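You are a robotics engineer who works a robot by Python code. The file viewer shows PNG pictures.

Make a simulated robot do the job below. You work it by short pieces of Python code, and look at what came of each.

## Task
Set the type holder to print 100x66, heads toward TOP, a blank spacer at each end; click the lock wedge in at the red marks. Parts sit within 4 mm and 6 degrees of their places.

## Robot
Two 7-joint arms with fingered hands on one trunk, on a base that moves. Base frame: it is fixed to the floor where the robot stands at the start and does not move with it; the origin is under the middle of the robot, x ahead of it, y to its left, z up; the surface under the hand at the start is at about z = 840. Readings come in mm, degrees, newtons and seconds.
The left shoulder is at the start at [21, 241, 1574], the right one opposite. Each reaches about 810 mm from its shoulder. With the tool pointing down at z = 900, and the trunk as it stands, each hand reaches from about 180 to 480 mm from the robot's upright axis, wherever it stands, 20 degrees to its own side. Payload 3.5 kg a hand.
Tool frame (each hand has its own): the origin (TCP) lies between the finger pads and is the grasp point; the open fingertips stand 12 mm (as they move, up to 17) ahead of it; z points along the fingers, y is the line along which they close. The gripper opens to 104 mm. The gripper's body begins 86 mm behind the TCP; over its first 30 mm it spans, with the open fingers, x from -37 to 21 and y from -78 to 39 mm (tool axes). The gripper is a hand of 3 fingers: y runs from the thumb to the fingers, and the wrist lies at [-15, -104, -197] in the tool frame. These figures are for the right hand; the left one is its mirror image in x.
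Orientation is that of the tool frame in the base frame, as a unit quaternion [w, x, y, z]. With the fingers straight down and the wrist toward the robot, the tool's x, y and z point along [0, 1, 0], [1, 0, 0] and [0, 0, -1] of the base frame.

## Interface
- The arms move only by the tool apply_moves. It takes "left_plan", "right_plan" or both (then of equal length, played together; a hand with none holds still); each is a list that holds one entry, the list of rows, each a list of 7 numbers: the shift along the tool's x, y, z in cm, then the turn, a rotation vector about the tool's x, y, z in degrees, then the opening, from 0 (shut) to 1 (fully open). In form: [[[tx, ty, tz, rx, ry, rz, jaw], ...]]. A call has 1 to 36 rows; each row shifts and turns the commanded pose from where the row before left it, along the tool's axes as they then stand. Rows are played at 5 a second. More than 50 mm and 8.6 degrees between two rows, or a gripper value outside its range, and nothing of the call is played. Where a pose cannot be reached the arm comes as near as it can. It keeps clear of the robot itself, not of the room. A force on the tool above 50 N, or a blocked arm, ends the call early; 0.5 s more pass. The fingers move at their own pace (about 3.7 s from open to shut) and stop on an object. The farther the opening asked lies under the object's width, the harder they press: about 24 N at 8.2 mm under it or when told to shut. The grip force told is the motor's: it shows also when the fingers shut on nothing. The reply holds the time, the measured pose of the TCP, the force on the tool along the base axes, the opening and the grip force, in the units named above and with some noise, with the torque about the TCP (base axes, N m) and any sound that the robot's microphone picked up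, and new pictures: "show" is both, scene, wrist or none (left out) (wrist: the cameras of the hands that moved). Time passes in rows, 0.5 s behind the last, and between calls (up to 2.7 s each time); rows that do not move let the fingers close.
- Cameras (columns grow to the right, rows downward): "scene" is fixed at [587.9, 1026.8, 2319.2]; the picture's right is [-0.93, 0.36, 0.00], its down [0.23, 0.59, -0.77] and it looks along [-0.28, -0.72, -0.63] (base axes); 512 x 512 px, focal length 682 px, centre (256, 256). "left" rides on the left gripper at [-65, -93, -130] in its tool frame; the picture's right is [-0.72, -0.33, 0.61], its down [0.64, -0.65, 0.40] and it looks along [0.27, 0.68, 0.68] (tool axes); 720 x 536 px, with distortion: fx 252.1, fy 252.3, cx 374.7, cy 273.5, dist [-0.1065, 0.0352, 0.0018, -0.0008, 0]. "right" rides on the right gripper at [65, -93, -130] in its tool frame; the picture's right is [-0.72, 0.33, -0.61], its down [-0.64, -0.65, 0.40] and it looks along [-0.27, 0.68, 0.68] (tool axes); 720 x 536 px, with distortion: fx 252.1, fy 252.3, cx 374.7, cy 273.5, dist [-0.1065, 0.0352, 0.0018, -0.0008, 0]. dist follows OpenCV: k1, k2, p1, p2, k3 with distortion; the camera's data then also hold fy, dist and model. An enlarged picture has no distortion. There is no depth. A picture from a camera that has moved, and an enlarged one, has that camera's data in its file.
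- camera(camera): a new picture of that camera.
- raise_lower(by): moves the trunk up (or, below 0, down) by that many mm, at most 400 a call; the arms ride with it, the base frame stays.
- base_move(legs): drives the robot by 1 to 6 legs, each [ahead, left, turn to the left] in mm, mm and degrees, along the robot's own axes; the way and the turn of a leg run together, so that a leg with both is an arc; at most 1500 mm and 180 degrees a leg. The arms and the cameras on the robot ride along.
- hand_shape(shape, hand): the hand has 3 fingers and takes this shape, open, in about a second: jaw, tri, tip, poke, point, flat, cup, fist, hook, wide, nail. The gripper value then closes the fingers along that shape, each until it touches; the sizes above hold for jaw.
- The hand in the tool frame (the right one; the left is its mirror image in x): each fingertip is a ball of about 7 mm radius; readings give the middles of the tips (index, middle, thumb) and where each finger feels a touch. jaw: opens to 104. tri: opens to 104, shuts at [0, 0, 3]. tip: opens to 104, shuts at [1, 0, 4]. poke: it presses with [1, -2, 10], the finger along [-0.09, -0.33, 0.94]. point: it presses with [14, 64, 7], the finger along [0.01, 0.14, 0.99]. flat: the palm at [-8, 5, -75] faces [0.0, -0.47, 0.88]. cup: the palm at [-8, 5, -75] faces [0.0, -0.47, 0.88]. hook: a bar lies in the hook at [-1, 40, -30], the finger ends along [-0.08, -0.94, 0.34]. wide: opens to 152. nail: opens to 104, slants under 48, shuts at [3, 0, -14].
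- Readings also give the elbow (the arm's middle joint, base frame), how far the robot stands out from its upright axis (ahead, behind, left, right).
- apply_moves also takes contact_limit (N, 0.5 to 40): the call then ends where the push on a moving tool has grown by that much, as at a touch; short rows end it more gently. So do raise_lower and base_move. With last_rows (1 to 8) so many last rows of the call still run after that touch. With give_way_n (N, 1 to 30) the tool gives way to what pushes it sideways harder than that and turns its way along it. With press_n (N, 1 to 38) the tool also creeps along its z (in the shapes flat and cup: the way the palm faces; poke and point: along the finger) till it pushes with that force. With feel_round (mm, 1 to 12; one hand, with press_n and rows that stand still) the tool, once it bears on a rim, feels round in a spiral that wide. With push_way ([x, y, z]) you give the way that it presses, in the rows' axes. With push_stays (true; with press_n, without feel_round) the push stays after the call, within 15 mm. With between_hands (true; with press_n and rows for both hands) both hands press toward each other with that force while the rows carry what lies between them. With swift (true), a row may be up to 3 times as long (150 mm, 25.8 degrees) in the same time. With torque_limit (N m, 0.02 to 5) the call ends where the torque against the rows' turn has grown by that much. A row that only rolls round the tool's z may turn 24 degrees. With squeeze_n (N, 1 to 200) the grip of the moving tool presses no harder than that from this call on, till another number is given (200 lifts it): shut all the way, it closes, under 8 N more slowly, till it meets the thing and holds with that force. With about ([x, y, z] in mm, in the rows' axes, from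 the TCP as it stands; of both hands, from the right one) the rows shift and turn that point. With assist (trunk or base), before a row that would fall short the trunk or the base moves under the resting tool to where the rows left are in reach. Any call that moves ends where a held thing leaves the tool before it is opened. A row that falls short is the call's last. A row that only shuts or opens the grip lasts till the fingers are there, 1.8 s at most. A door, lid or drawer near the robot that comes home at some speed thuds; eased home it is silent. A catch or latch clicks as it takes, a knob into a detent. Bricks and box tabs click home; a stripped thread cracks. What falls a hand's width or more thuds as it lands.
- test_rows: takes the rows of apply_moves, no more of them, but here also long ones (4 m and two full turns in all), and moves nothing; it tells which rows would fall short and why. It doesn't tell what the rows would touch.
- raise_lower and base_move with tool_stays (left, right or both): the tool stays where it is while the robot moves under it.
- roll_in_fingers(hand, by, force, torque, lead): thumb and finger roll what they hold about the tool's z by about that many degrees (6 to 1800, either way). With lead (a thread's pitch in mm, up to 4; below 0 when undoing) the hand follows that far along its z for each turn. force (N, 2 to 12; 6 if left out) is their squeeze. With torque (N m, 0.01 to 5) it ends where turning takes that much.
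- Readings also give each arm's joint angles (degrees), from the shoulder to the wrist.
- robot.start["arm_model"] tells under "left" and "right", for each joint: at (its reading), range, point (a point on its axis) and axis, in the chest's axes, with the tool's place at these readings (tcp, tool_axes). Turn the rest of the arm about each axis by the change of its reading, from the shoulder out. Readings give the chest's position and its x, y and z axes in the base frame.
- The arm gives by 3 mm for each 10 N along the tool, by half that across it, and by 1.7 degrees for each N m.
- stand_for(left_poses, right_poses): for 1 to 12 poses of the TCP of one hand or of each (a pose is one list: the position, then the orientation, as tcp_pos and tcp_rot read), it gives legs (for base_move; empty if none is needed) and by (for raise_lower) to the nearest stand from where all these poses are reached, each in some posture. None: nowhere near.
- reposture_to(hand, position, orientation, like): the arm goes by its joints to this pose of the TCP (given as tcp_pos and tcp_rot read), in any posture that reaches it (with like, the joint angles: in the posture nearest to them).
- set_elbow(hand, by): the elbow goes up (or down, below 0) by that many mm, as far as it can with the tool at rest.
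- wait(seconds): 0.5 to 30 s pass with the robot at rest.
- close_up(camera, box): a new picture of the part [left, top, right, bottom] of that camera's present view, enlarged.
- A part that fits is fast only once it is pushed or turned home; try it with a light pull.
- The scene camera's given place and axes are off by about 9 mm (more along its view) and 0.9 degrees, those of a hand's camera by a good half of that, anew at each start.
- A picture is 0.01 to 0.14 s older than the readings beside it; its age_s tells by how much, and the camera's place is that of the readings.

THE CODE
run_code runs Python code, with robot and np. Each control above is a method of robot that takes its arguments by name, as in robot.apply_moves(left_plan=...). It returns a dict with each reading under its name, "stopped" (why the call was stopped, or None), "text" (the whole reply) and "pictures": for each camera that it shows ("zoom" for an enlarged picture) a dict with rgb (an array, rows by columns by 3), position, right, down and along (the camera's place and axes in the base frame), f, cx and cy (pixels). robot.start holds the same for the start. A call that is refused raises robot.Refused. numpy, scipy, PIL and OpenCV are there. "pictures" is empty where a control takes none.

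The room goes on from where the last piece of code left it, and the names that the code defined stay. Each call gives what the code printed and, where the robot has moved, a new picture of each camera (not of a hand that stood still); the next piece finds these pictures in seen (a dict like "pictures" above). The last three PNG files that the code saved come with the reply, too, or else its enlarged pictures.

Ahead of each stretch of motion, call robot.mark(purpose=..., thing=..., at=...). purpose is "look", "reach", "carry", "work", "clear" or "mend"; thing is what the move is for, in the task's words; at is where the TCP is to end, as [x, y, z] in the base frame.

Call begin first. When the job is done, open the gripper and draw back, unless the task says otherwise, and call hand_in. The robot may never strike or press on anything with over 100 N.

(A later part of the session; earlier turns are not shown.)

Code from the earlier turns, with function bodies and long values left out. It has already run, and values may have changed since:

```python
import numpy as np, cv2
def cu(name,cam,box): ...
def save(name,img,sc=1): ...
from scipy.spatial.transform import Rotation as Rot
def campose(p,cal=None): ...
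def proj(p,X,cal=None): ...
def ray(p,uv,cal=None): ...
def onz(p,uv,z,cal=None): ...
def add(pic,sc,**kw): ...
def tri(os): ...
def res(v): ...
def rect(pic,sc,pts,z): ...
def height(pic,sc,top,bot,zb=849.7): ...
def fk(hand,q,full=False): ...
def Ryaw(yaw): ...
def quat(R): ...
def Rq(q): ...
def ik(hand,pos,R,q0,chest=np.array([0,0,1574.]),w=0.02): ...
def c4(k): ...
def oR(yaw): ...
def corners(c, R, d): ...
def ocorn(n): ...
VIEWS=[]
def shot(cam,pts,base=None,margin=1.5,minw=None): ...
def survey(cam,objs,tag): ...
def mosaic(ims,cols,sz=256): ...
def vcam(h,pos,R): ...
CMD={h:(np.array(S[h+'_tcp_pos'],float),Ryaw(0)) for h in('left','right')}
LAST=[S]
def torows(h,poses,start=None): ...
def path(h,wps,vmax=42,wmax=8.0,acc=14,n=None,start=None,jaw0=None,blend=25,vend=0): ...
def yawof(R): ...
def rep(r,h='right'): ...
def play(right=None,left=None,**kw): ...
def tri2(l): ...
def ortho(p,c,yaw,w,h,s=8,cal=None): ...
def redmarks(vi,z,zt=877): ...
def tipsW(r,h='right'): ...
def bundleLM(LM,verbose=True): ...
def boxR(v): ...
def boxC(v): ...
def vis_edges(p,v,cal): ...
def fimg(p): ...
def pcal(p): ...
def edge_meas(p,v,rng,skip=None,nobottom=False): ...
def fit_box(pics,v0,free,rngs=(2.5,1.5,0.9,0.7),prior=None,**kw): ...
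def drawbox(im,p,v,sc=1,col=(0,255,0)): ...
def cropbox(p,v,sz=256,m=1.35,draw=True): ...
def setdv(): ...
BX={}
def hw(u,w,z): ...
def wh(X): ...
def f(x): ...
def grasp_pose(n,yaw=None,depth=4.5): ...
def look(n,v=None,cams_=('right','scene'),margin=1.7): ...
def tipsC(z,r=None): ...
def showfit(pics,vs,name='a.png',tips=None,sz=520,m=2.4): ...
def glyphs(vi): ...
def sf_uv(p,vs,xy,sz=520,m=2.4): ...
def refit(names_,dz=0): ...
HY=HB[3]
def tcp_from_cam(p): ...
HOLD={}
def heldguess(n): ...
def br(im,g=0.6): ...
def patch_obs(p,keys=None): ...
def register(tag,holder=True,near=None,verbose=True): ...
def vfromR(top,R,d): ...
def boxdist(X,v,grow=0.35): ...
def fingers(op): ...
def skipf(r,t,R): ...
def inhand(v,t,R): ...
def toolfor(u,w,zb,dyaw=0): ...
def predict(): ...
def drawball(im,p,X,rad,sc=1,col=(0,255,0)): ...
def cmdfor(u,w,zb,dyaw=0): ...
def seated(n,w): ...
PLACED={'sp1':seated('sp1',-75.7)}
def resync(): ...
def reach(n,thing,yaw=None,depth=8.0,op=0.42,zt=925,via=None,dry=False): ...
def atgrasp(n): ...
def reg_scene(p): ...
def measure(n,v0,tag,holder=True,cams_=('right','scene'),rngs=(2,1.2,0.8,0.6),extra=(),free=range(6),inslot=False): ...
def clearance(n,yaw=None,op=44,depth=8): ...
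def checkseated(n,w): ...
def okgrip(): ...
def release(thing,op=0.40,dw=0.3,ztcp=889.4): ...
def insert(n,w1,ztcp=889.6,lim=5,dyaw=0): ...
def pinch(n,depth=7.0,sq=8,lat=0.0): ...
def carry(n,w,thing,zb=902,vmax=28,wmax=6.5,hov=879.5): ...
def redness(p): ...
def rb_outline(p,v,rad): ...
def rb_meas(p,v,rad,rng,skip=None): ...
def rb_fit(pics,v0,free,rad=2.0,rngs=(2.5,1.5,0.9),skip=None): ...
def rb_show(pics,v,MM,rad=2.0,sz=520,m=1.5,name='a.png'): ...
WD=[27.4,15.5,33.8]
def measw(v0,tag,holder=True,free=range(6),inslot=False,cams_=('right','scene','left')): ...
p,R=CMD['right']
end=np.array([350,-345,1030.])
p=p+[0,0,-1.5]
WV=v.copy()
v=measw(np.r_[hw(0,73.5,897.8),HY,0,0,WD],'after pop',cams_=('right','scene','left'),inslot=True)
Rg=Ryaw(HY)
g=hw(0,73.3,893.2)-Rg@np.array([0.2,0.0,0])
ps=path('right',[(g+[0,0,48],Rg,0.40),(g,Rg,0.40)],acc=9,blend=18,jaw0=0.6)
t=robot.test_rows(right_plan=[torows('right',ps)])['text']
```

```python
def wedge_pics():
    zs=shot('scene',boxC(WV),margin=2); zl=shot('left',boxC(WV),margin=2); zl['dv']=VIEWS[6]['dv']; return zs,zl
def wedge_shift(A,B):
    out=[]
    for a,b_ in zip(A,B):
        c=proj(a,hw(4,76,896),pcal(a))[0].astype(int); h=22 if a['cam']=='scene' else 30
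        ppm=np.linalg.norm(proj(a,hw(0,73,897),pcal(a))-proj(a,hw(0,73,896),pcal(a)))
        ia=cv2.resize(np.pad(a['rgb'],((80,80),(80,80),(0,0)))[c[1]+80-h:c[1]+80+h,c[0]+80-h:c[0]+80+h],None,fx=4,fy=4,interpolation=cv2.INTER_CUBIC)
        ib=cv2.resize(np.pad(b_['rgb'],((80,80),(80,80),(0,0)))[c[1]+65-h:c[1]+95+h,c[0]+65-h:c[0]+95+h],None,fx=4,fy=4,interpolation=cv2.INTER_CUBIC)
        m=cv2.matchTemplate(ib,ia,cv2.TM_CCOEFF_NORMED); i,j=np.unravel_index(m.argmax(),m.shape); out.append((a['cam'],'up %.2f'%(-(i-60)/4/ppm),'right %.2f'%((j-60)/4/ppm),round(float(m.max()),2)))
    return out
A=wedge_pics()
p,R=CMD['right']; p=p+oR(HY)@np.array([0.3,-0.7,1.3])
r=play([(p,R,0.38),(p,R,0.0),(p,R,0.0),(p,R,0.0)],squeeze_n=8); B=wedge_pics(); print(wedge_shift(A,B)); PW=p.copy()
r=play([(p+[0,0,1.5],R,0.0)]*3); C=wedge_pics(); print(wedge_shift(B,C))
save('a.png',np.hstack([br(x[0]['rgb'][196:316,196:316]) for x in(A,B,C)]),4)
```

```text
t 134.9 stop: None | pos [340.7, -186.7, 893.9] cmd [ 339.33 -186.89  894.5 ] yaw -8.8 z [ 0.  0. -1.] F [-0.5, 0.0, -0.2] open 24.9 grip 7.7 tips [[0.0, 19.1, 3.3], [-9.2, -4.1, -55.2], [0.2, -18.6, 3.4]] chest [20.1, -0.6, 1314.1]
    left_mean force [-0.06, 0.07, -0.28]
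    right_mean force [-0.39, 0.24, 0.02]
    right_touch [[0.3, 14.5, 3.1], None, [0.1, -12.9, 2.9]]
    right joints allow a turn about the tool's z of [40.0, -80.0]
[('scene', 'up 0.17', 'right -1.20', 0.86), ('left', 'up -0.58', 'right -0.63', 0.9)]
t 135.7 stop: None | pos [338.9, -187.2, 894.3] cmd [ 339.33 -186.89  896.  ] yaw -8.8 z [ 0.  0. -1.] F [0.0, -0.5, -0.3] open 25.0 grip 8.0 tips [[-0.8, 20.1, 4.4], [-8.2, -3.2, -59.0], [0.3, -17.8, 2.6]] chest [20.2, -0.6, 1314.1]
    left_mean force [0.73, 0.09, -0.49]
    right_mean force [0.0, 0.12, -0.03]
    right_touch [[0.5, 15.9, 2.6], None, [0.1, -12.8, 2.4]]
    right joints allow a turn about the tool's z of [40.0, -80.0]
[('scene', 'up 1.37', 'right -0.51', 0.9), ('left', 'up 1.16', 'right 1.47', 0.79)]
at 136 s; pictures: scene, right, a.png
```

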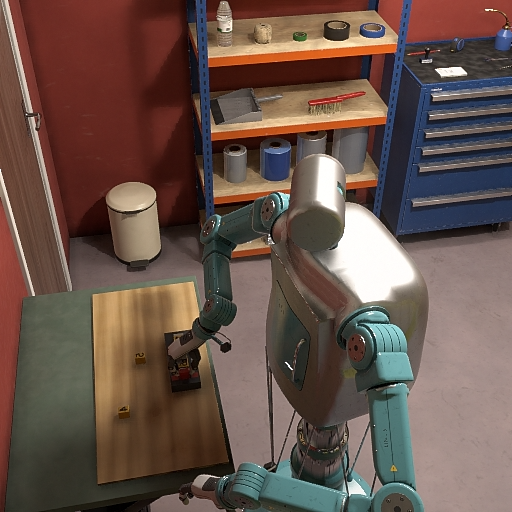

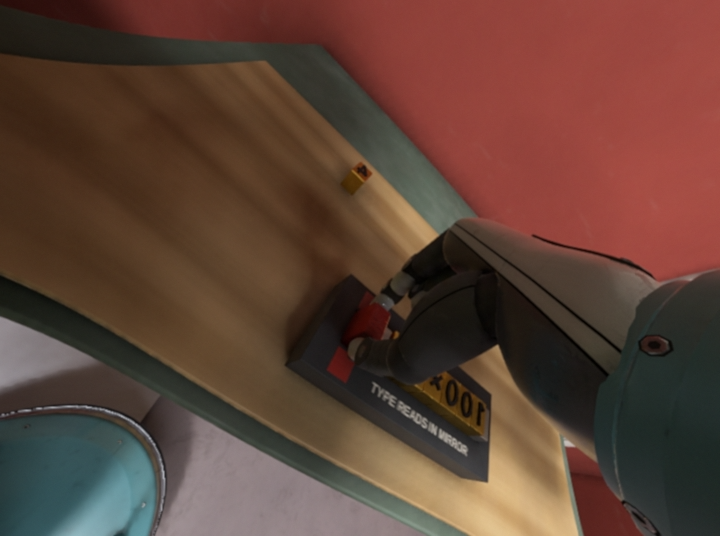

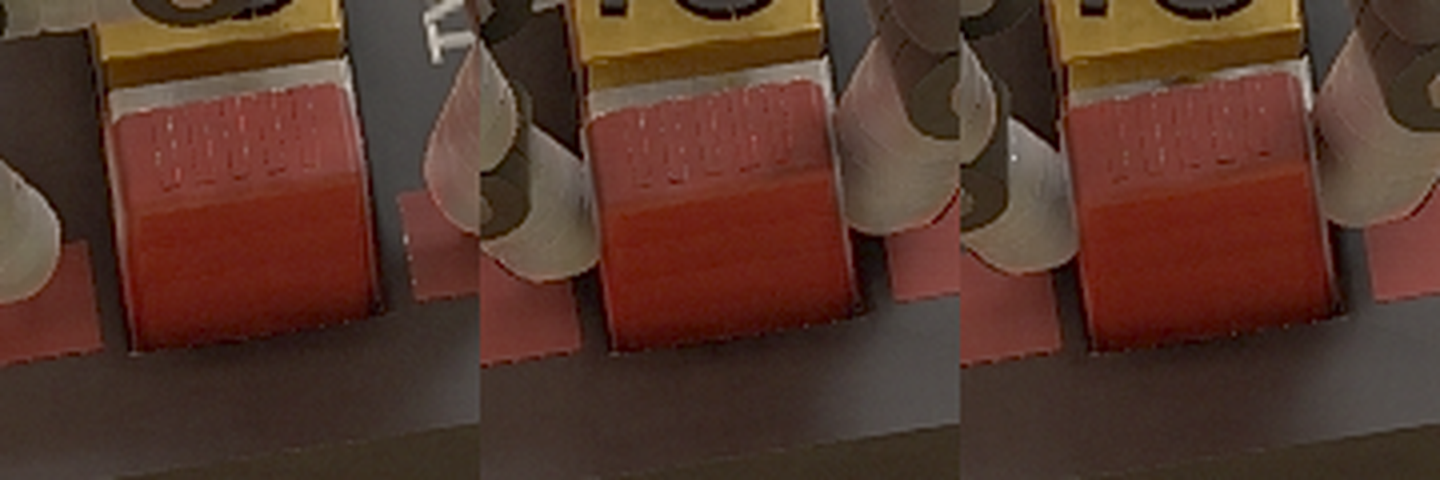

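```python
p,R=CMD['right']
robot.mark(purpose='mend',thing='lock wedge',at=(p+[0,0,20]).tolist())
r=play([(p+[0,0,z],R,0.0) for z in (3,9,15,19,20)])
v=measw(np.r_[hw(0.5,73.2,919.3),HY,0,0,WD],'clear w',cams_=('right','scene'))
```

```text
t 137.0 stop: None | pos [338.6, -186.9, 915.5] cmd [ 339.33 -186.89  916.  ] yaw -8.8 z [ 0.  0. -1.] F [0.4, -0.1, -0.3] open 24.9 grip 7.9 tips [[-0.8, 20.1, 4.4], [-8.2, -3.2, -59.0], [0.3, -17.8, 2.6]] chest [20.1, -0.6, 1314.5]
    right_touch [[0.1, 15.2, 2.7], None, [0.6, -12.5, 3.0]]
    right joints allow a turn about the tool's z of [30.0, -290.0]
reg {'4': 0.6, 'mN': 0.1, 'TYPE': 0.5, 'READS': 0.3, 'MIR': 0.2, 'ROR': 0.4} dv [-1.02 -0.07 -0.33  0.02  0.01  0.05] tcp [ 339.1  -186.07  914.69] tcp-cmd [-0.23  0.82 -1.31] yaw -8.77
scene shift [0.28 1.23] 2
fit [ 340.99 -185.64  920.49  -10.87   -0.13    2.78] 0.23 [50, 78] | in tool: top [ 0.72  1.81 -5.8 ] rot [ 2.89 -0.1   2.1 ] 
   holder frame top [  1.75  73.9  920.49] bottom [  0.11  73.87 886.73] dyaw -1.98
at 137 s; pictures: scene, right, a.png
```

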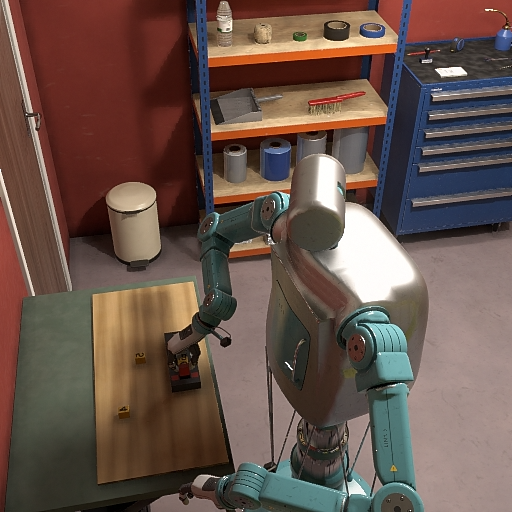

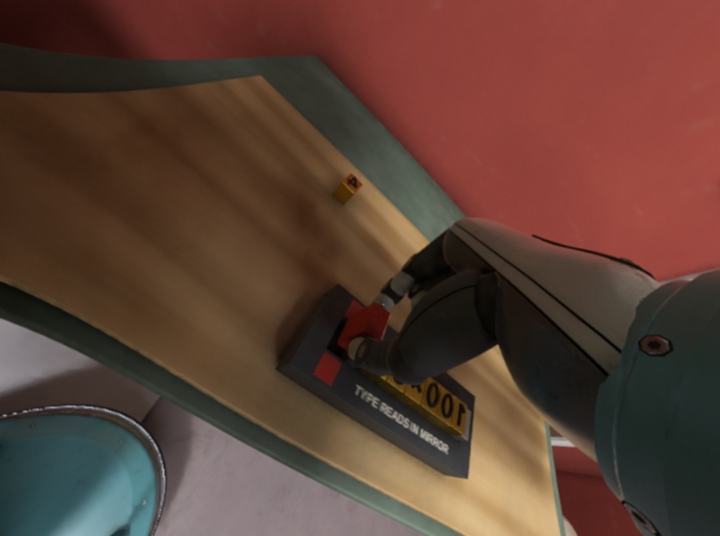

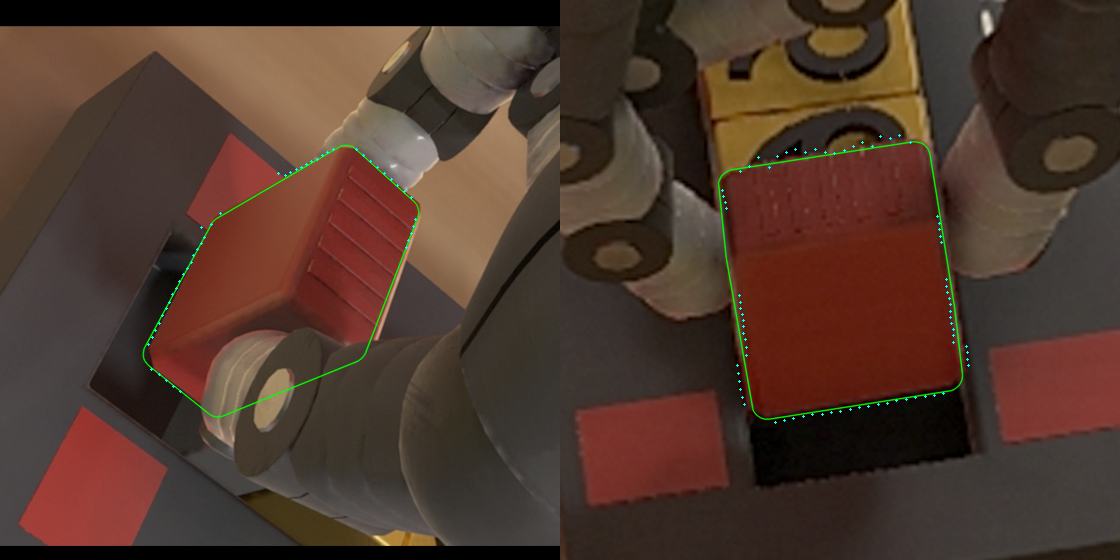

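```python
vb=HOLD['v']; bot=vb[:3]-boxR(vb)[:,2]*vb[8]
HOLD['Rb']=Rot.from_rotvec(np.radians([2.2,0,0.4])).as_matrix()@np.round(HOLD['Rb'])
HOLD['o']=HOLD['R'].T@(bot-[0,0,0.7]-HOLD['t'])+HOLD['Rb'][:,2]*vb[8]; print(HOLD['o'])
ps=[(*cmdfor(0,w,z-0.35),0) for w,z in[(73.4,884),(73.3,880),(73.3,876.5),(73.3,873.5),(73.3,870),(73.4,867),(73.4,864.3)]]
robot.mark(purpose='mend',thing='lock wedge',at=ps[-1][0].tolist())
r=play(ps,contact_limit=4); PW=CMD['right'][0].copy()
B=wedge_pics(); print(wedge_shift(A,B)); V=register('in w2'); print(wh(V['tcp'][0]))
save('a.png',np.hstack([br(x[0]['rgb'][196:316,196:316]) for x in(A,B)]),4)
```

```text
[ 0.69  1.4  -5.11]
t 139.0 stop: None | pos [338.6, -186.6, 892.9] cmd [ 338.12 -187.18  894.25] yaw -8.8 z [ 0.03 -0.   -1.  ] F [0.1, 0.6, 0.2] open 24.9 grip 8.2 tips [[-0.8, 20.1, 4.4], [-8.2, -3.2, -59.0], [0.3, -17.8, 2.6]] chest [20.1, -0.6, 1314.5]
    right_touch [[-0.6, 15.5, 3.4], None, [-0.6, -13.2, 3.0]]
    right joints allow a turn about the tool's z of [40.0, -80.0]
[('scene', 'up 0.69', 'right 0.17', 0.89), ('left', 'up 0.21', 'right 0.05', 0.95)]
reg {'4': 0.2, 'mN': 1.3, 'TYPE': 1.2, 'READS': 0.6, 'MIR': 0.0, 'ROR': 0.4} dv [-0.63  0.15  0.57 -0.02 -0.04  0.17] tcp [ 338.1  -186.04  892.98] tcp-cmd [-0.02  1.13 -1.27] yaw -8.86
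[ -1.04  73.05 892.98]
at 139 s; pictures: scene, right, a.png
```

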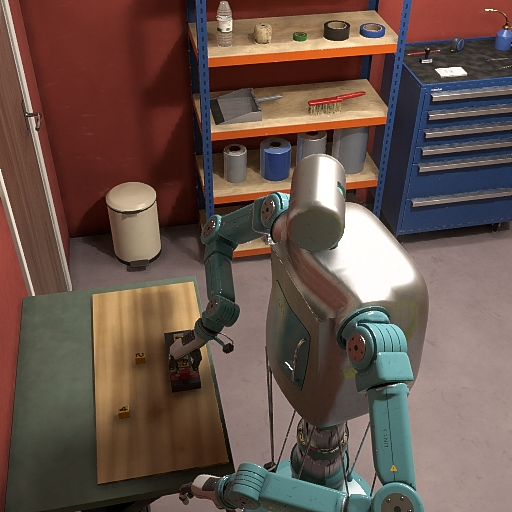

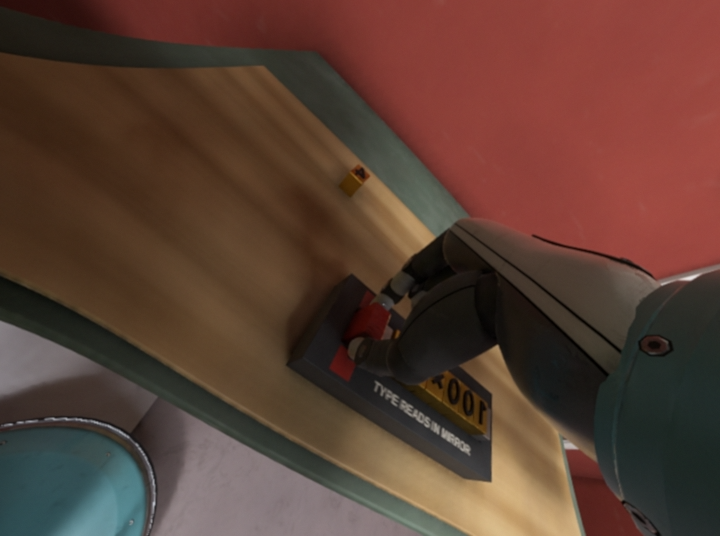

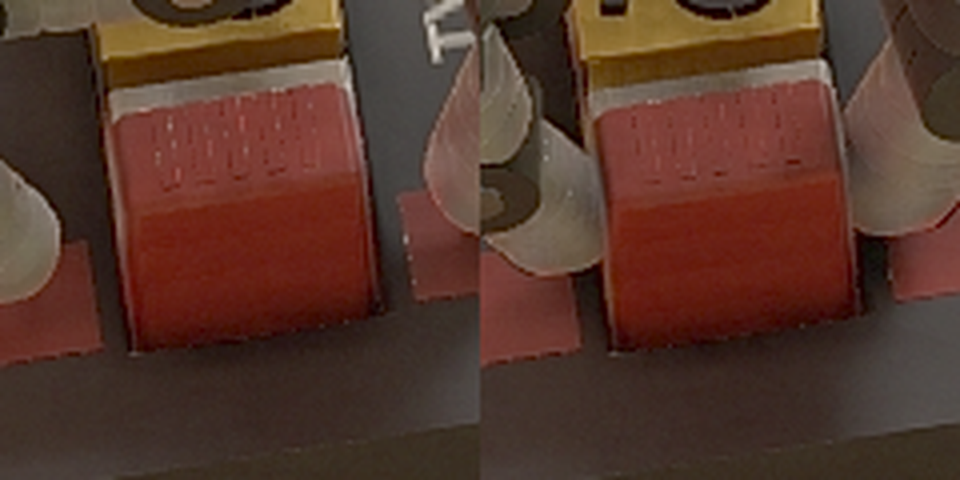

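```python
p,R=CMD['right']
robot.mark(purpose='mend',thing='lock wedge',at=(p+[0,0,-2]).tolist())
r=play([(p+[0,0,z],R,0.0) for z in (-1.5,-4.5,-7.5,-7.5,-7.5,-4.5,-2,-2,-2)],squeeze_n=16); print(r['right_moment'])
```

```text
t 140.9 stop: None | pos [339.0, -186.3, 891.7] cmd [ 338.12 -187.18  892.25] yaw -8.8 z [ 0.03 -0.   -1.  ] F [0.5, -0.2, 1.5] open 23.5 grip 16.1 tips [[-0.2, 19.5, 4.4], [-8.2, -3.2, -59.0], [0.3, -17.8, 2.6]] chest [20.0, -0.5, 1314.4]
    left_mean force [-0.33, -0.03, 0.51]
    right_mean force [0.17, 0.13, 2.05]
    right_touch [[0.1, 14.6, 4.3], None, [-0.2, -12.9, 2.5]]
    right joints allow a turn about the tool's z of [40.0, -80.0]
    heard snap
[0.01, 0.03, 0.0]
at 141 s; pictures: scene
```

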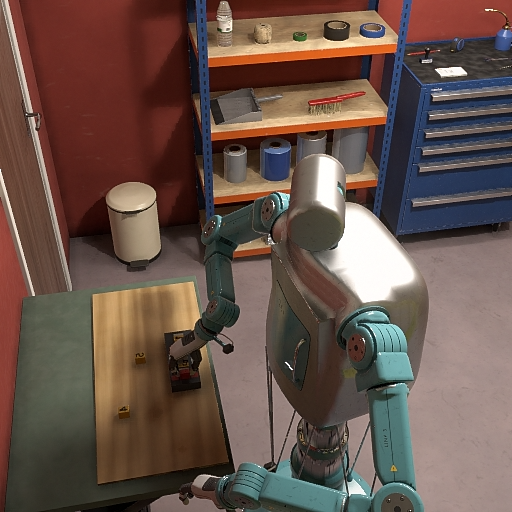

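```python
p,R=CMD['right']; B=wedge_pics()
robot.mark(purpose='work',thing='lock wedge',at=(p+[0,0,1.8]).tolist())
r=play([(p+[0,0,1.8],R,0.0)]*3); C=wedge_pics()
r=play([(p,R,0.0)]*2,squeeze_n=8); print(wedge_shift(B,C))
```

```text
t 141.6 stop: None | pos [338.9, -186.4, 892.1] cmd [ 338.12 -187.18  894.05] yaw -8.8 z [ 0.03 -0.   -1.  ] F [0.7, -0.2, -2.3] open 23.5 grip 16.3 tips [[-0.2, 19.5, 4.4], [-8.2, -3.2, -59.0], [0.3, -17.8, 2.6]] chest [20.3, -0.6, 1314.4]
    left_mean force [-0.18, 0.01, 0.13]
    right_mean force [0.48, 0.23, -2.22]
    right_touch [[-0.6, 14.7, 4.2], None, [-0.2, -13.3, 3.0]]
    right joints allow a turn about the tool's z of [40.0, -80.0]
t 142.4 stop: None | pos [339.0, -186.3, 892.2] cmd [ 338.12 -187.18  892.25] yaw -8.8 z [ 0.03 -0.   -1.  ] F [1.1, -0.5, -1.0] open 23.1 grip 8.5 tips [[-0.2, 19.5, 4.4], [-8.2, -3.2, -59.0], [0.3, -17.8, 2.6]] chest [20.2, -0.6, 1314.5]
    right_touch [[-0.5, 14.1, 3.9], None, [0.3, -13.4, 2.3]]
    right joints allow a turn about the tool's z of [40.0, -80.0]
[('scene', 'up 0.00', 'right 0.00', 0.99), ('left', 'up 0.26', 'right -0.42', 0.99)]
at 142 s; pictures: scene, 915_zoom.png, 918_zoom.png, 920_zoom.png
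```

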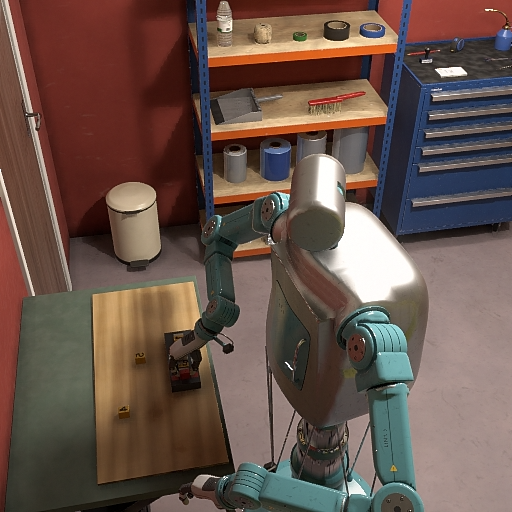

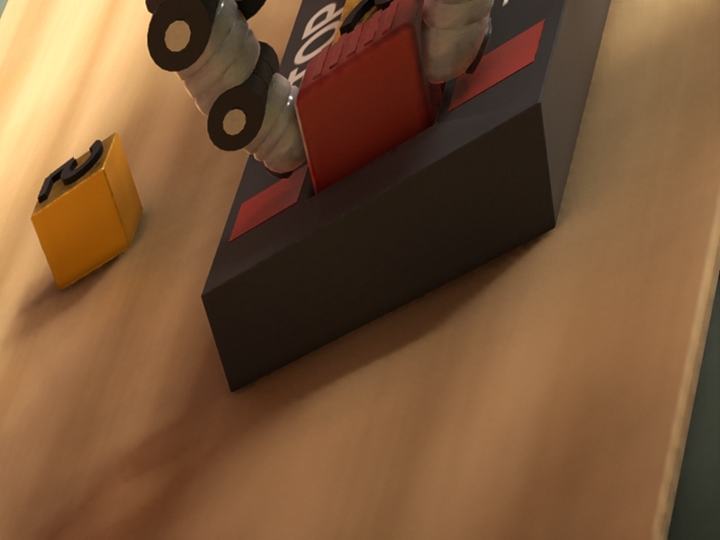

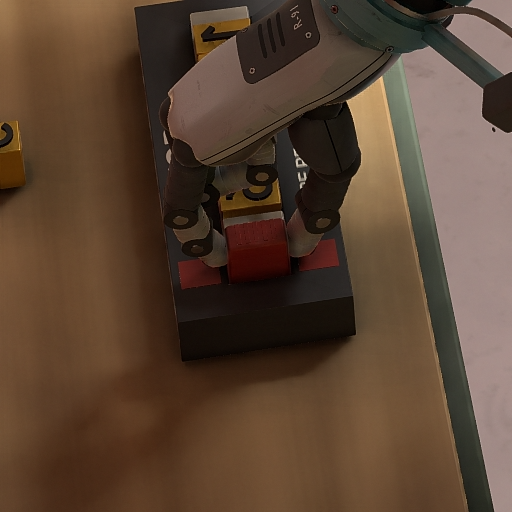

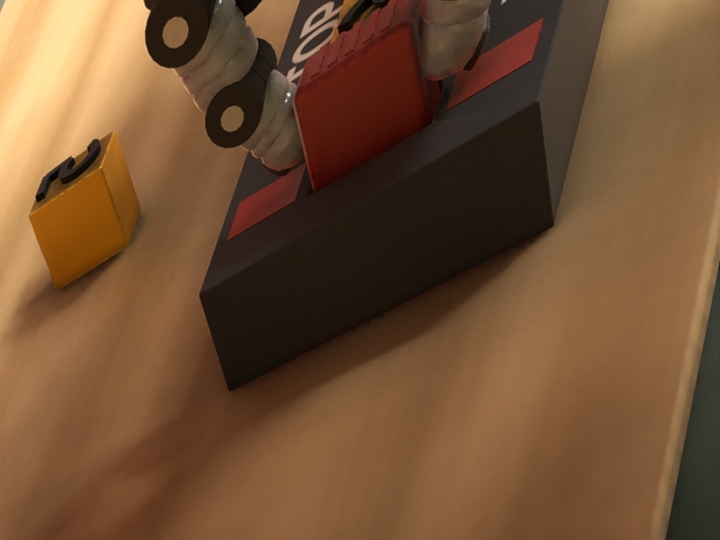

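```python
p,R=CMD['right']; end=np.array([350,-345,1030.])
robot.mark(purpose='clear',thing='lock wedge',at=end.tolist())
p=p+[0.1,0,-1.5]
r=play([(p,R,0.0),(p,R,0.0),(p,R,0.45)]); print('heard' in r)
```

```text
t 144.3 stop: None | pos [339.3, -186.1, 890.6] cmd [ 338.22 -187.18  890.75] yaw -8.8 z [ 0.03 -0.   -1.  ] F [0.2, 0.1, -0.3] open 46.9 grip 0.0 tips [[0.3, 29.9, 4.1], [-9.1, -4.1, -48.5], [0.1, -31.7, 3.4]] chest [20.1, -0.6, 1314.5]
    left_mean force [0.11, 0.12, -0.03]
    right_mean force [0.03, 0.0, 1.05]
    right joints allow a turn about the tool's z of [40.0, -80.0]
False
at 144 s; pictures: scene, right
```

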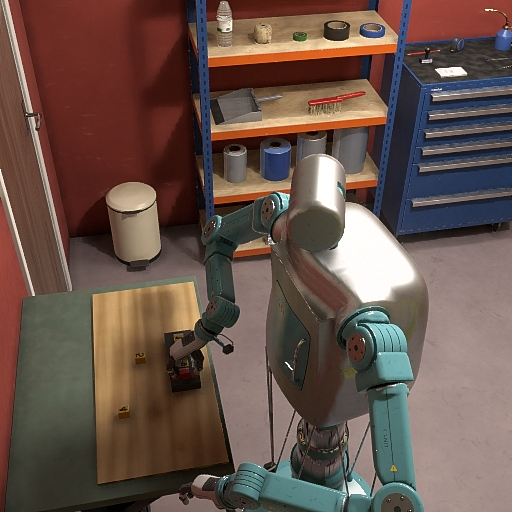

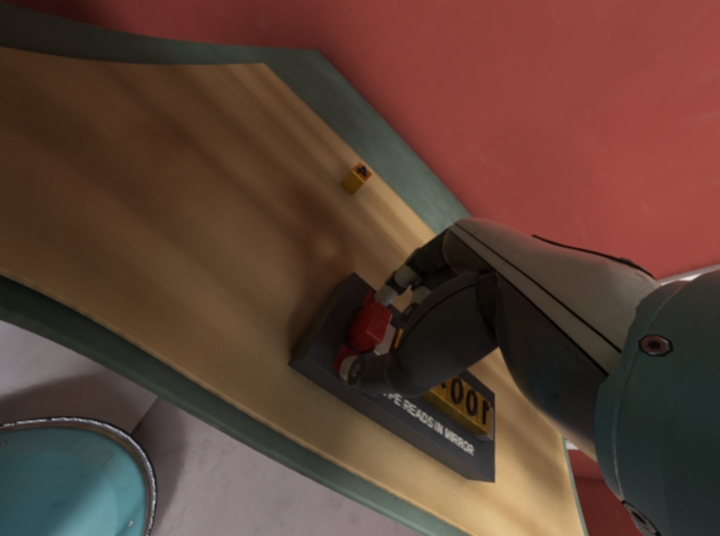

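```python
p,R=CMD['right']
ps=path('right',[(p+[0,0,60],R,0.62),(end,Ryaw(-5),0.9)],acc=10,blend=20)
t=robot.test_rows(right_plan=[torows('right',ps)])['text']; print(t)
if t.startswith('every'):
    r=play(ps); print('heard' in r)
    V=register('final')
    zs=shot('scene',boxC(BX['H']),margin=1.2); reg_scene(zs)
    zr=shot('right',np.array([hw(u,w,890) for u in(-40,40) for w in(-90,90)]),margin=1.1); zr['dv']=V['dv']
    for n,v0 in PLACED.items():
        v,e,m=fit_box([zr,zs],v0,[0,1,2,3],rngs=(1.2,0.8),skip=lambda p,X,c,z=v0[2]:X[2]<z-1.5,prior=[2,2,2,4]); print(n,wh(v[:3]),'dyaw %.1f'%(v[3]-HY))
    for n in('4','5'):
        pp=look(n); pp[0]['dv']=V['dv']; pp[1]['dv']=zs['dv']; v,e,m=fit_box(pp,BX[n],[0,1,3]); print(n,'moved',v[:4]-BX[n][:4])
    v=measw(np.r_[hw(0,73.5,897.8),HY,0,0,WD],'end',cams_=('right','scene'),inslot=True,free=[0,1,2,3])
    a,_=ortho(zr,hw(0,0,889.6),HY,215,100,5,pcal(zr)); save('b.png',br(np.vstack([a,a[:,::-1]]),0.75))
```

```text
every row is in reach
right fingertips at the last pose, as now bent (base frame): [[379.0, -348.0, 1025.0], [345.0, -354.0, 1077.0], [318.0, -342.0, 1026.0]]
t 146.6 stop: None | pos [349.3, -343.7, 1031.0] cmd [ 350. -345. 1030.] yaw -5.1 z [ 0.  0. -1.] F [0.5, 0.7, -0.1] open 95.9 grip 0.1 tips [[-0.2, 52.7, 3.8], [-9.1, -4.1, -48.5], [0.6, -54.5, 2.8]] chest [20.1, -0.6, 1314.3]
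    right joints allow a turn about the tool's z of [100.0, -30.0]
False
reg {'5': 1.6, '4': 1.4, 'mN': 0.2, 'TOP': 0.7, 'TYPE': 0.5, 'READS': 0.2, 'MIR': 0.3, 'ROR': 0.4} dv [-0.13 -0.7  -1.02 -0.04  0.02  0.13] tcp [ 349.23 -344.14 1029.63] tcp-cmd [-0.77  0.86 -0.37] yaw -4.95
scene shift [0.5  1.16] 7
sp1 [  0.1  -75.88 884.91] dyaw -0.9
1 [  0.12 -59.35 889.01] dyaw -0.4
0a [ -0.27 -39.1  890.25] dyaw -1.0
0b [ -0.09 -18.98 889.41] dyaw -1.5
x [ -0.36   1.43 889.81] dyaw 0.1
6a [ -0.45  20.82 889.1 ] dyaw -0.4
6b [ -0.38  41.17 889.47] dyaw -0.5
sp2 [ -0.14  57.36 885.44] dyaw -0.5
4 moved [0.14 0.22 0.   0.96]
5 moved [-0.09  0.68  0.   -0.4 ]
reg {'5': 1.5, '4': 1.4, 'mN': 0.2, 'TOP': 0.7, 'TYPE': 0.5, 'READS': 0.2, 'MIR': 0.3, 'ROR': 0.4} dv [-0.13 -0.7  -1.01 -0.04  0.01  0.13] tcp [ 349.23 -344.14 1029.62] tcp-cmd [-0.77  0.86 -0.38] yaw -4.95
scene shift [0.5  1.13] 7
fit [ 338.79 -185.97  897.04   -8.93    0.      0.  ] 0.16 [60, 58] | in tool: top [155.94 -24.18 133.43] rot [ 0.04 -0.32  3.98] 
   holder frame top [ -0.38  73.23 897.04] bottom [ -0.38  73.23 863.24] dyaw -0.04
at 147 s; pictures: scene, right, a.png, b.png
```

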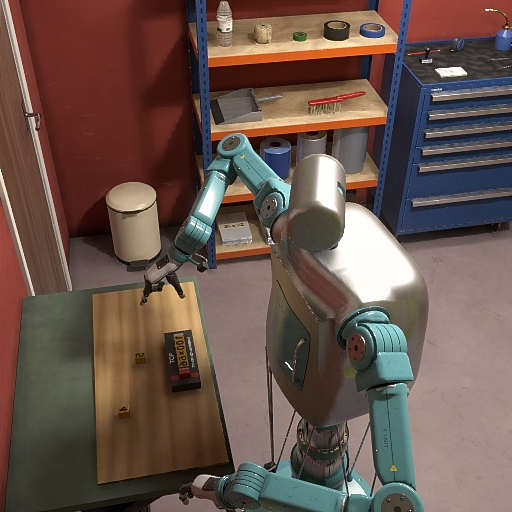

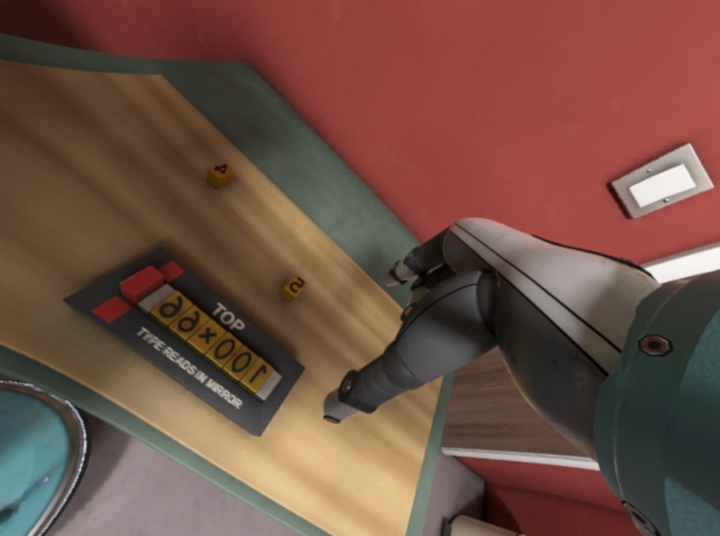

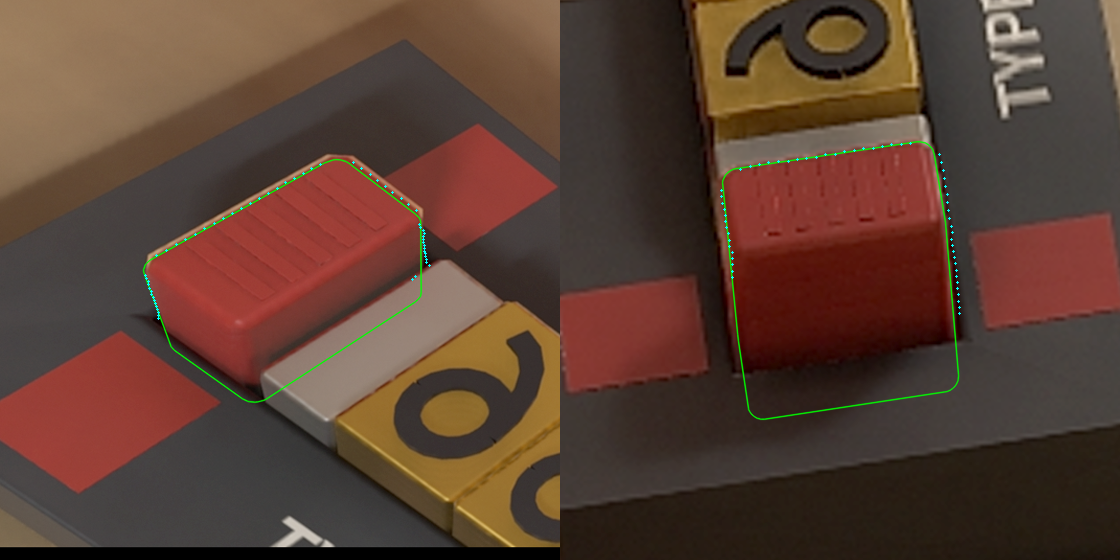

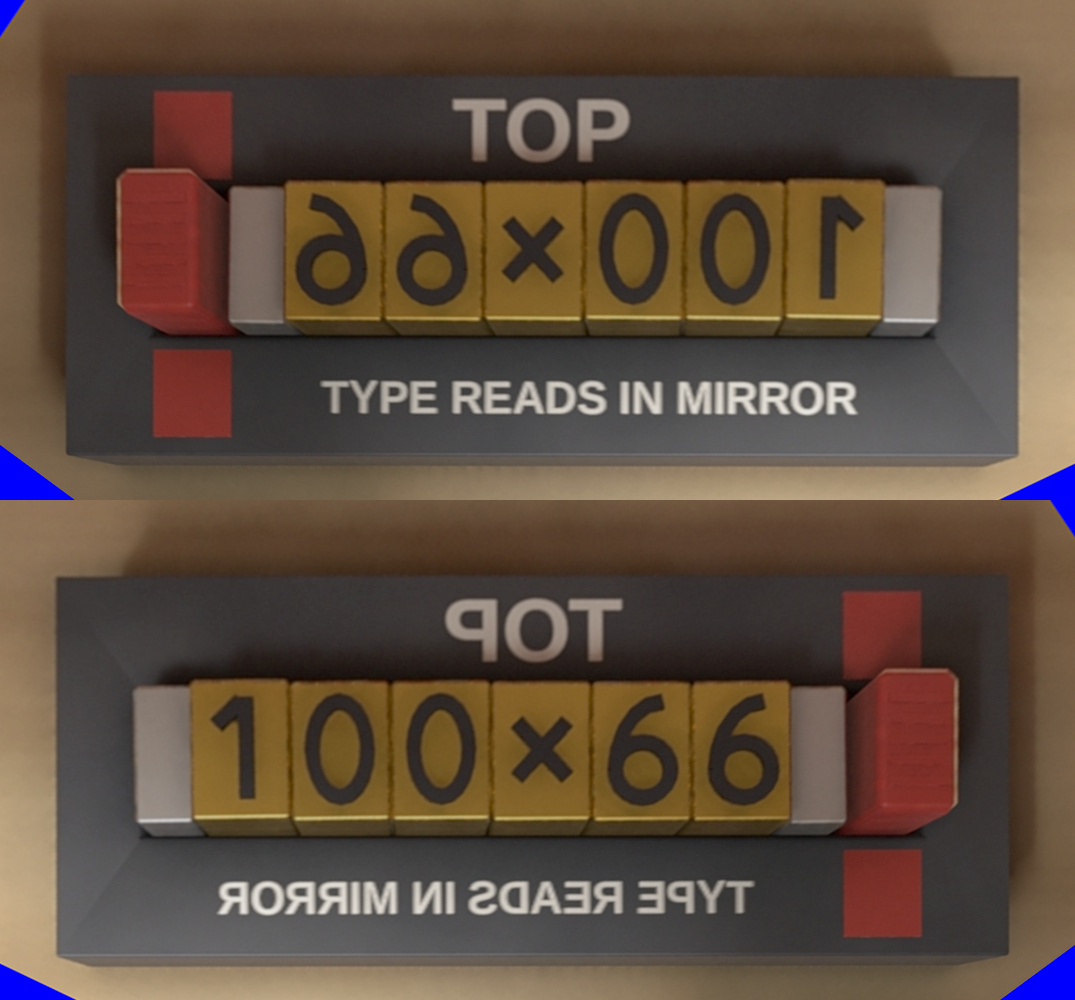

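Request:
hand_in()

```text
Handed in.
```

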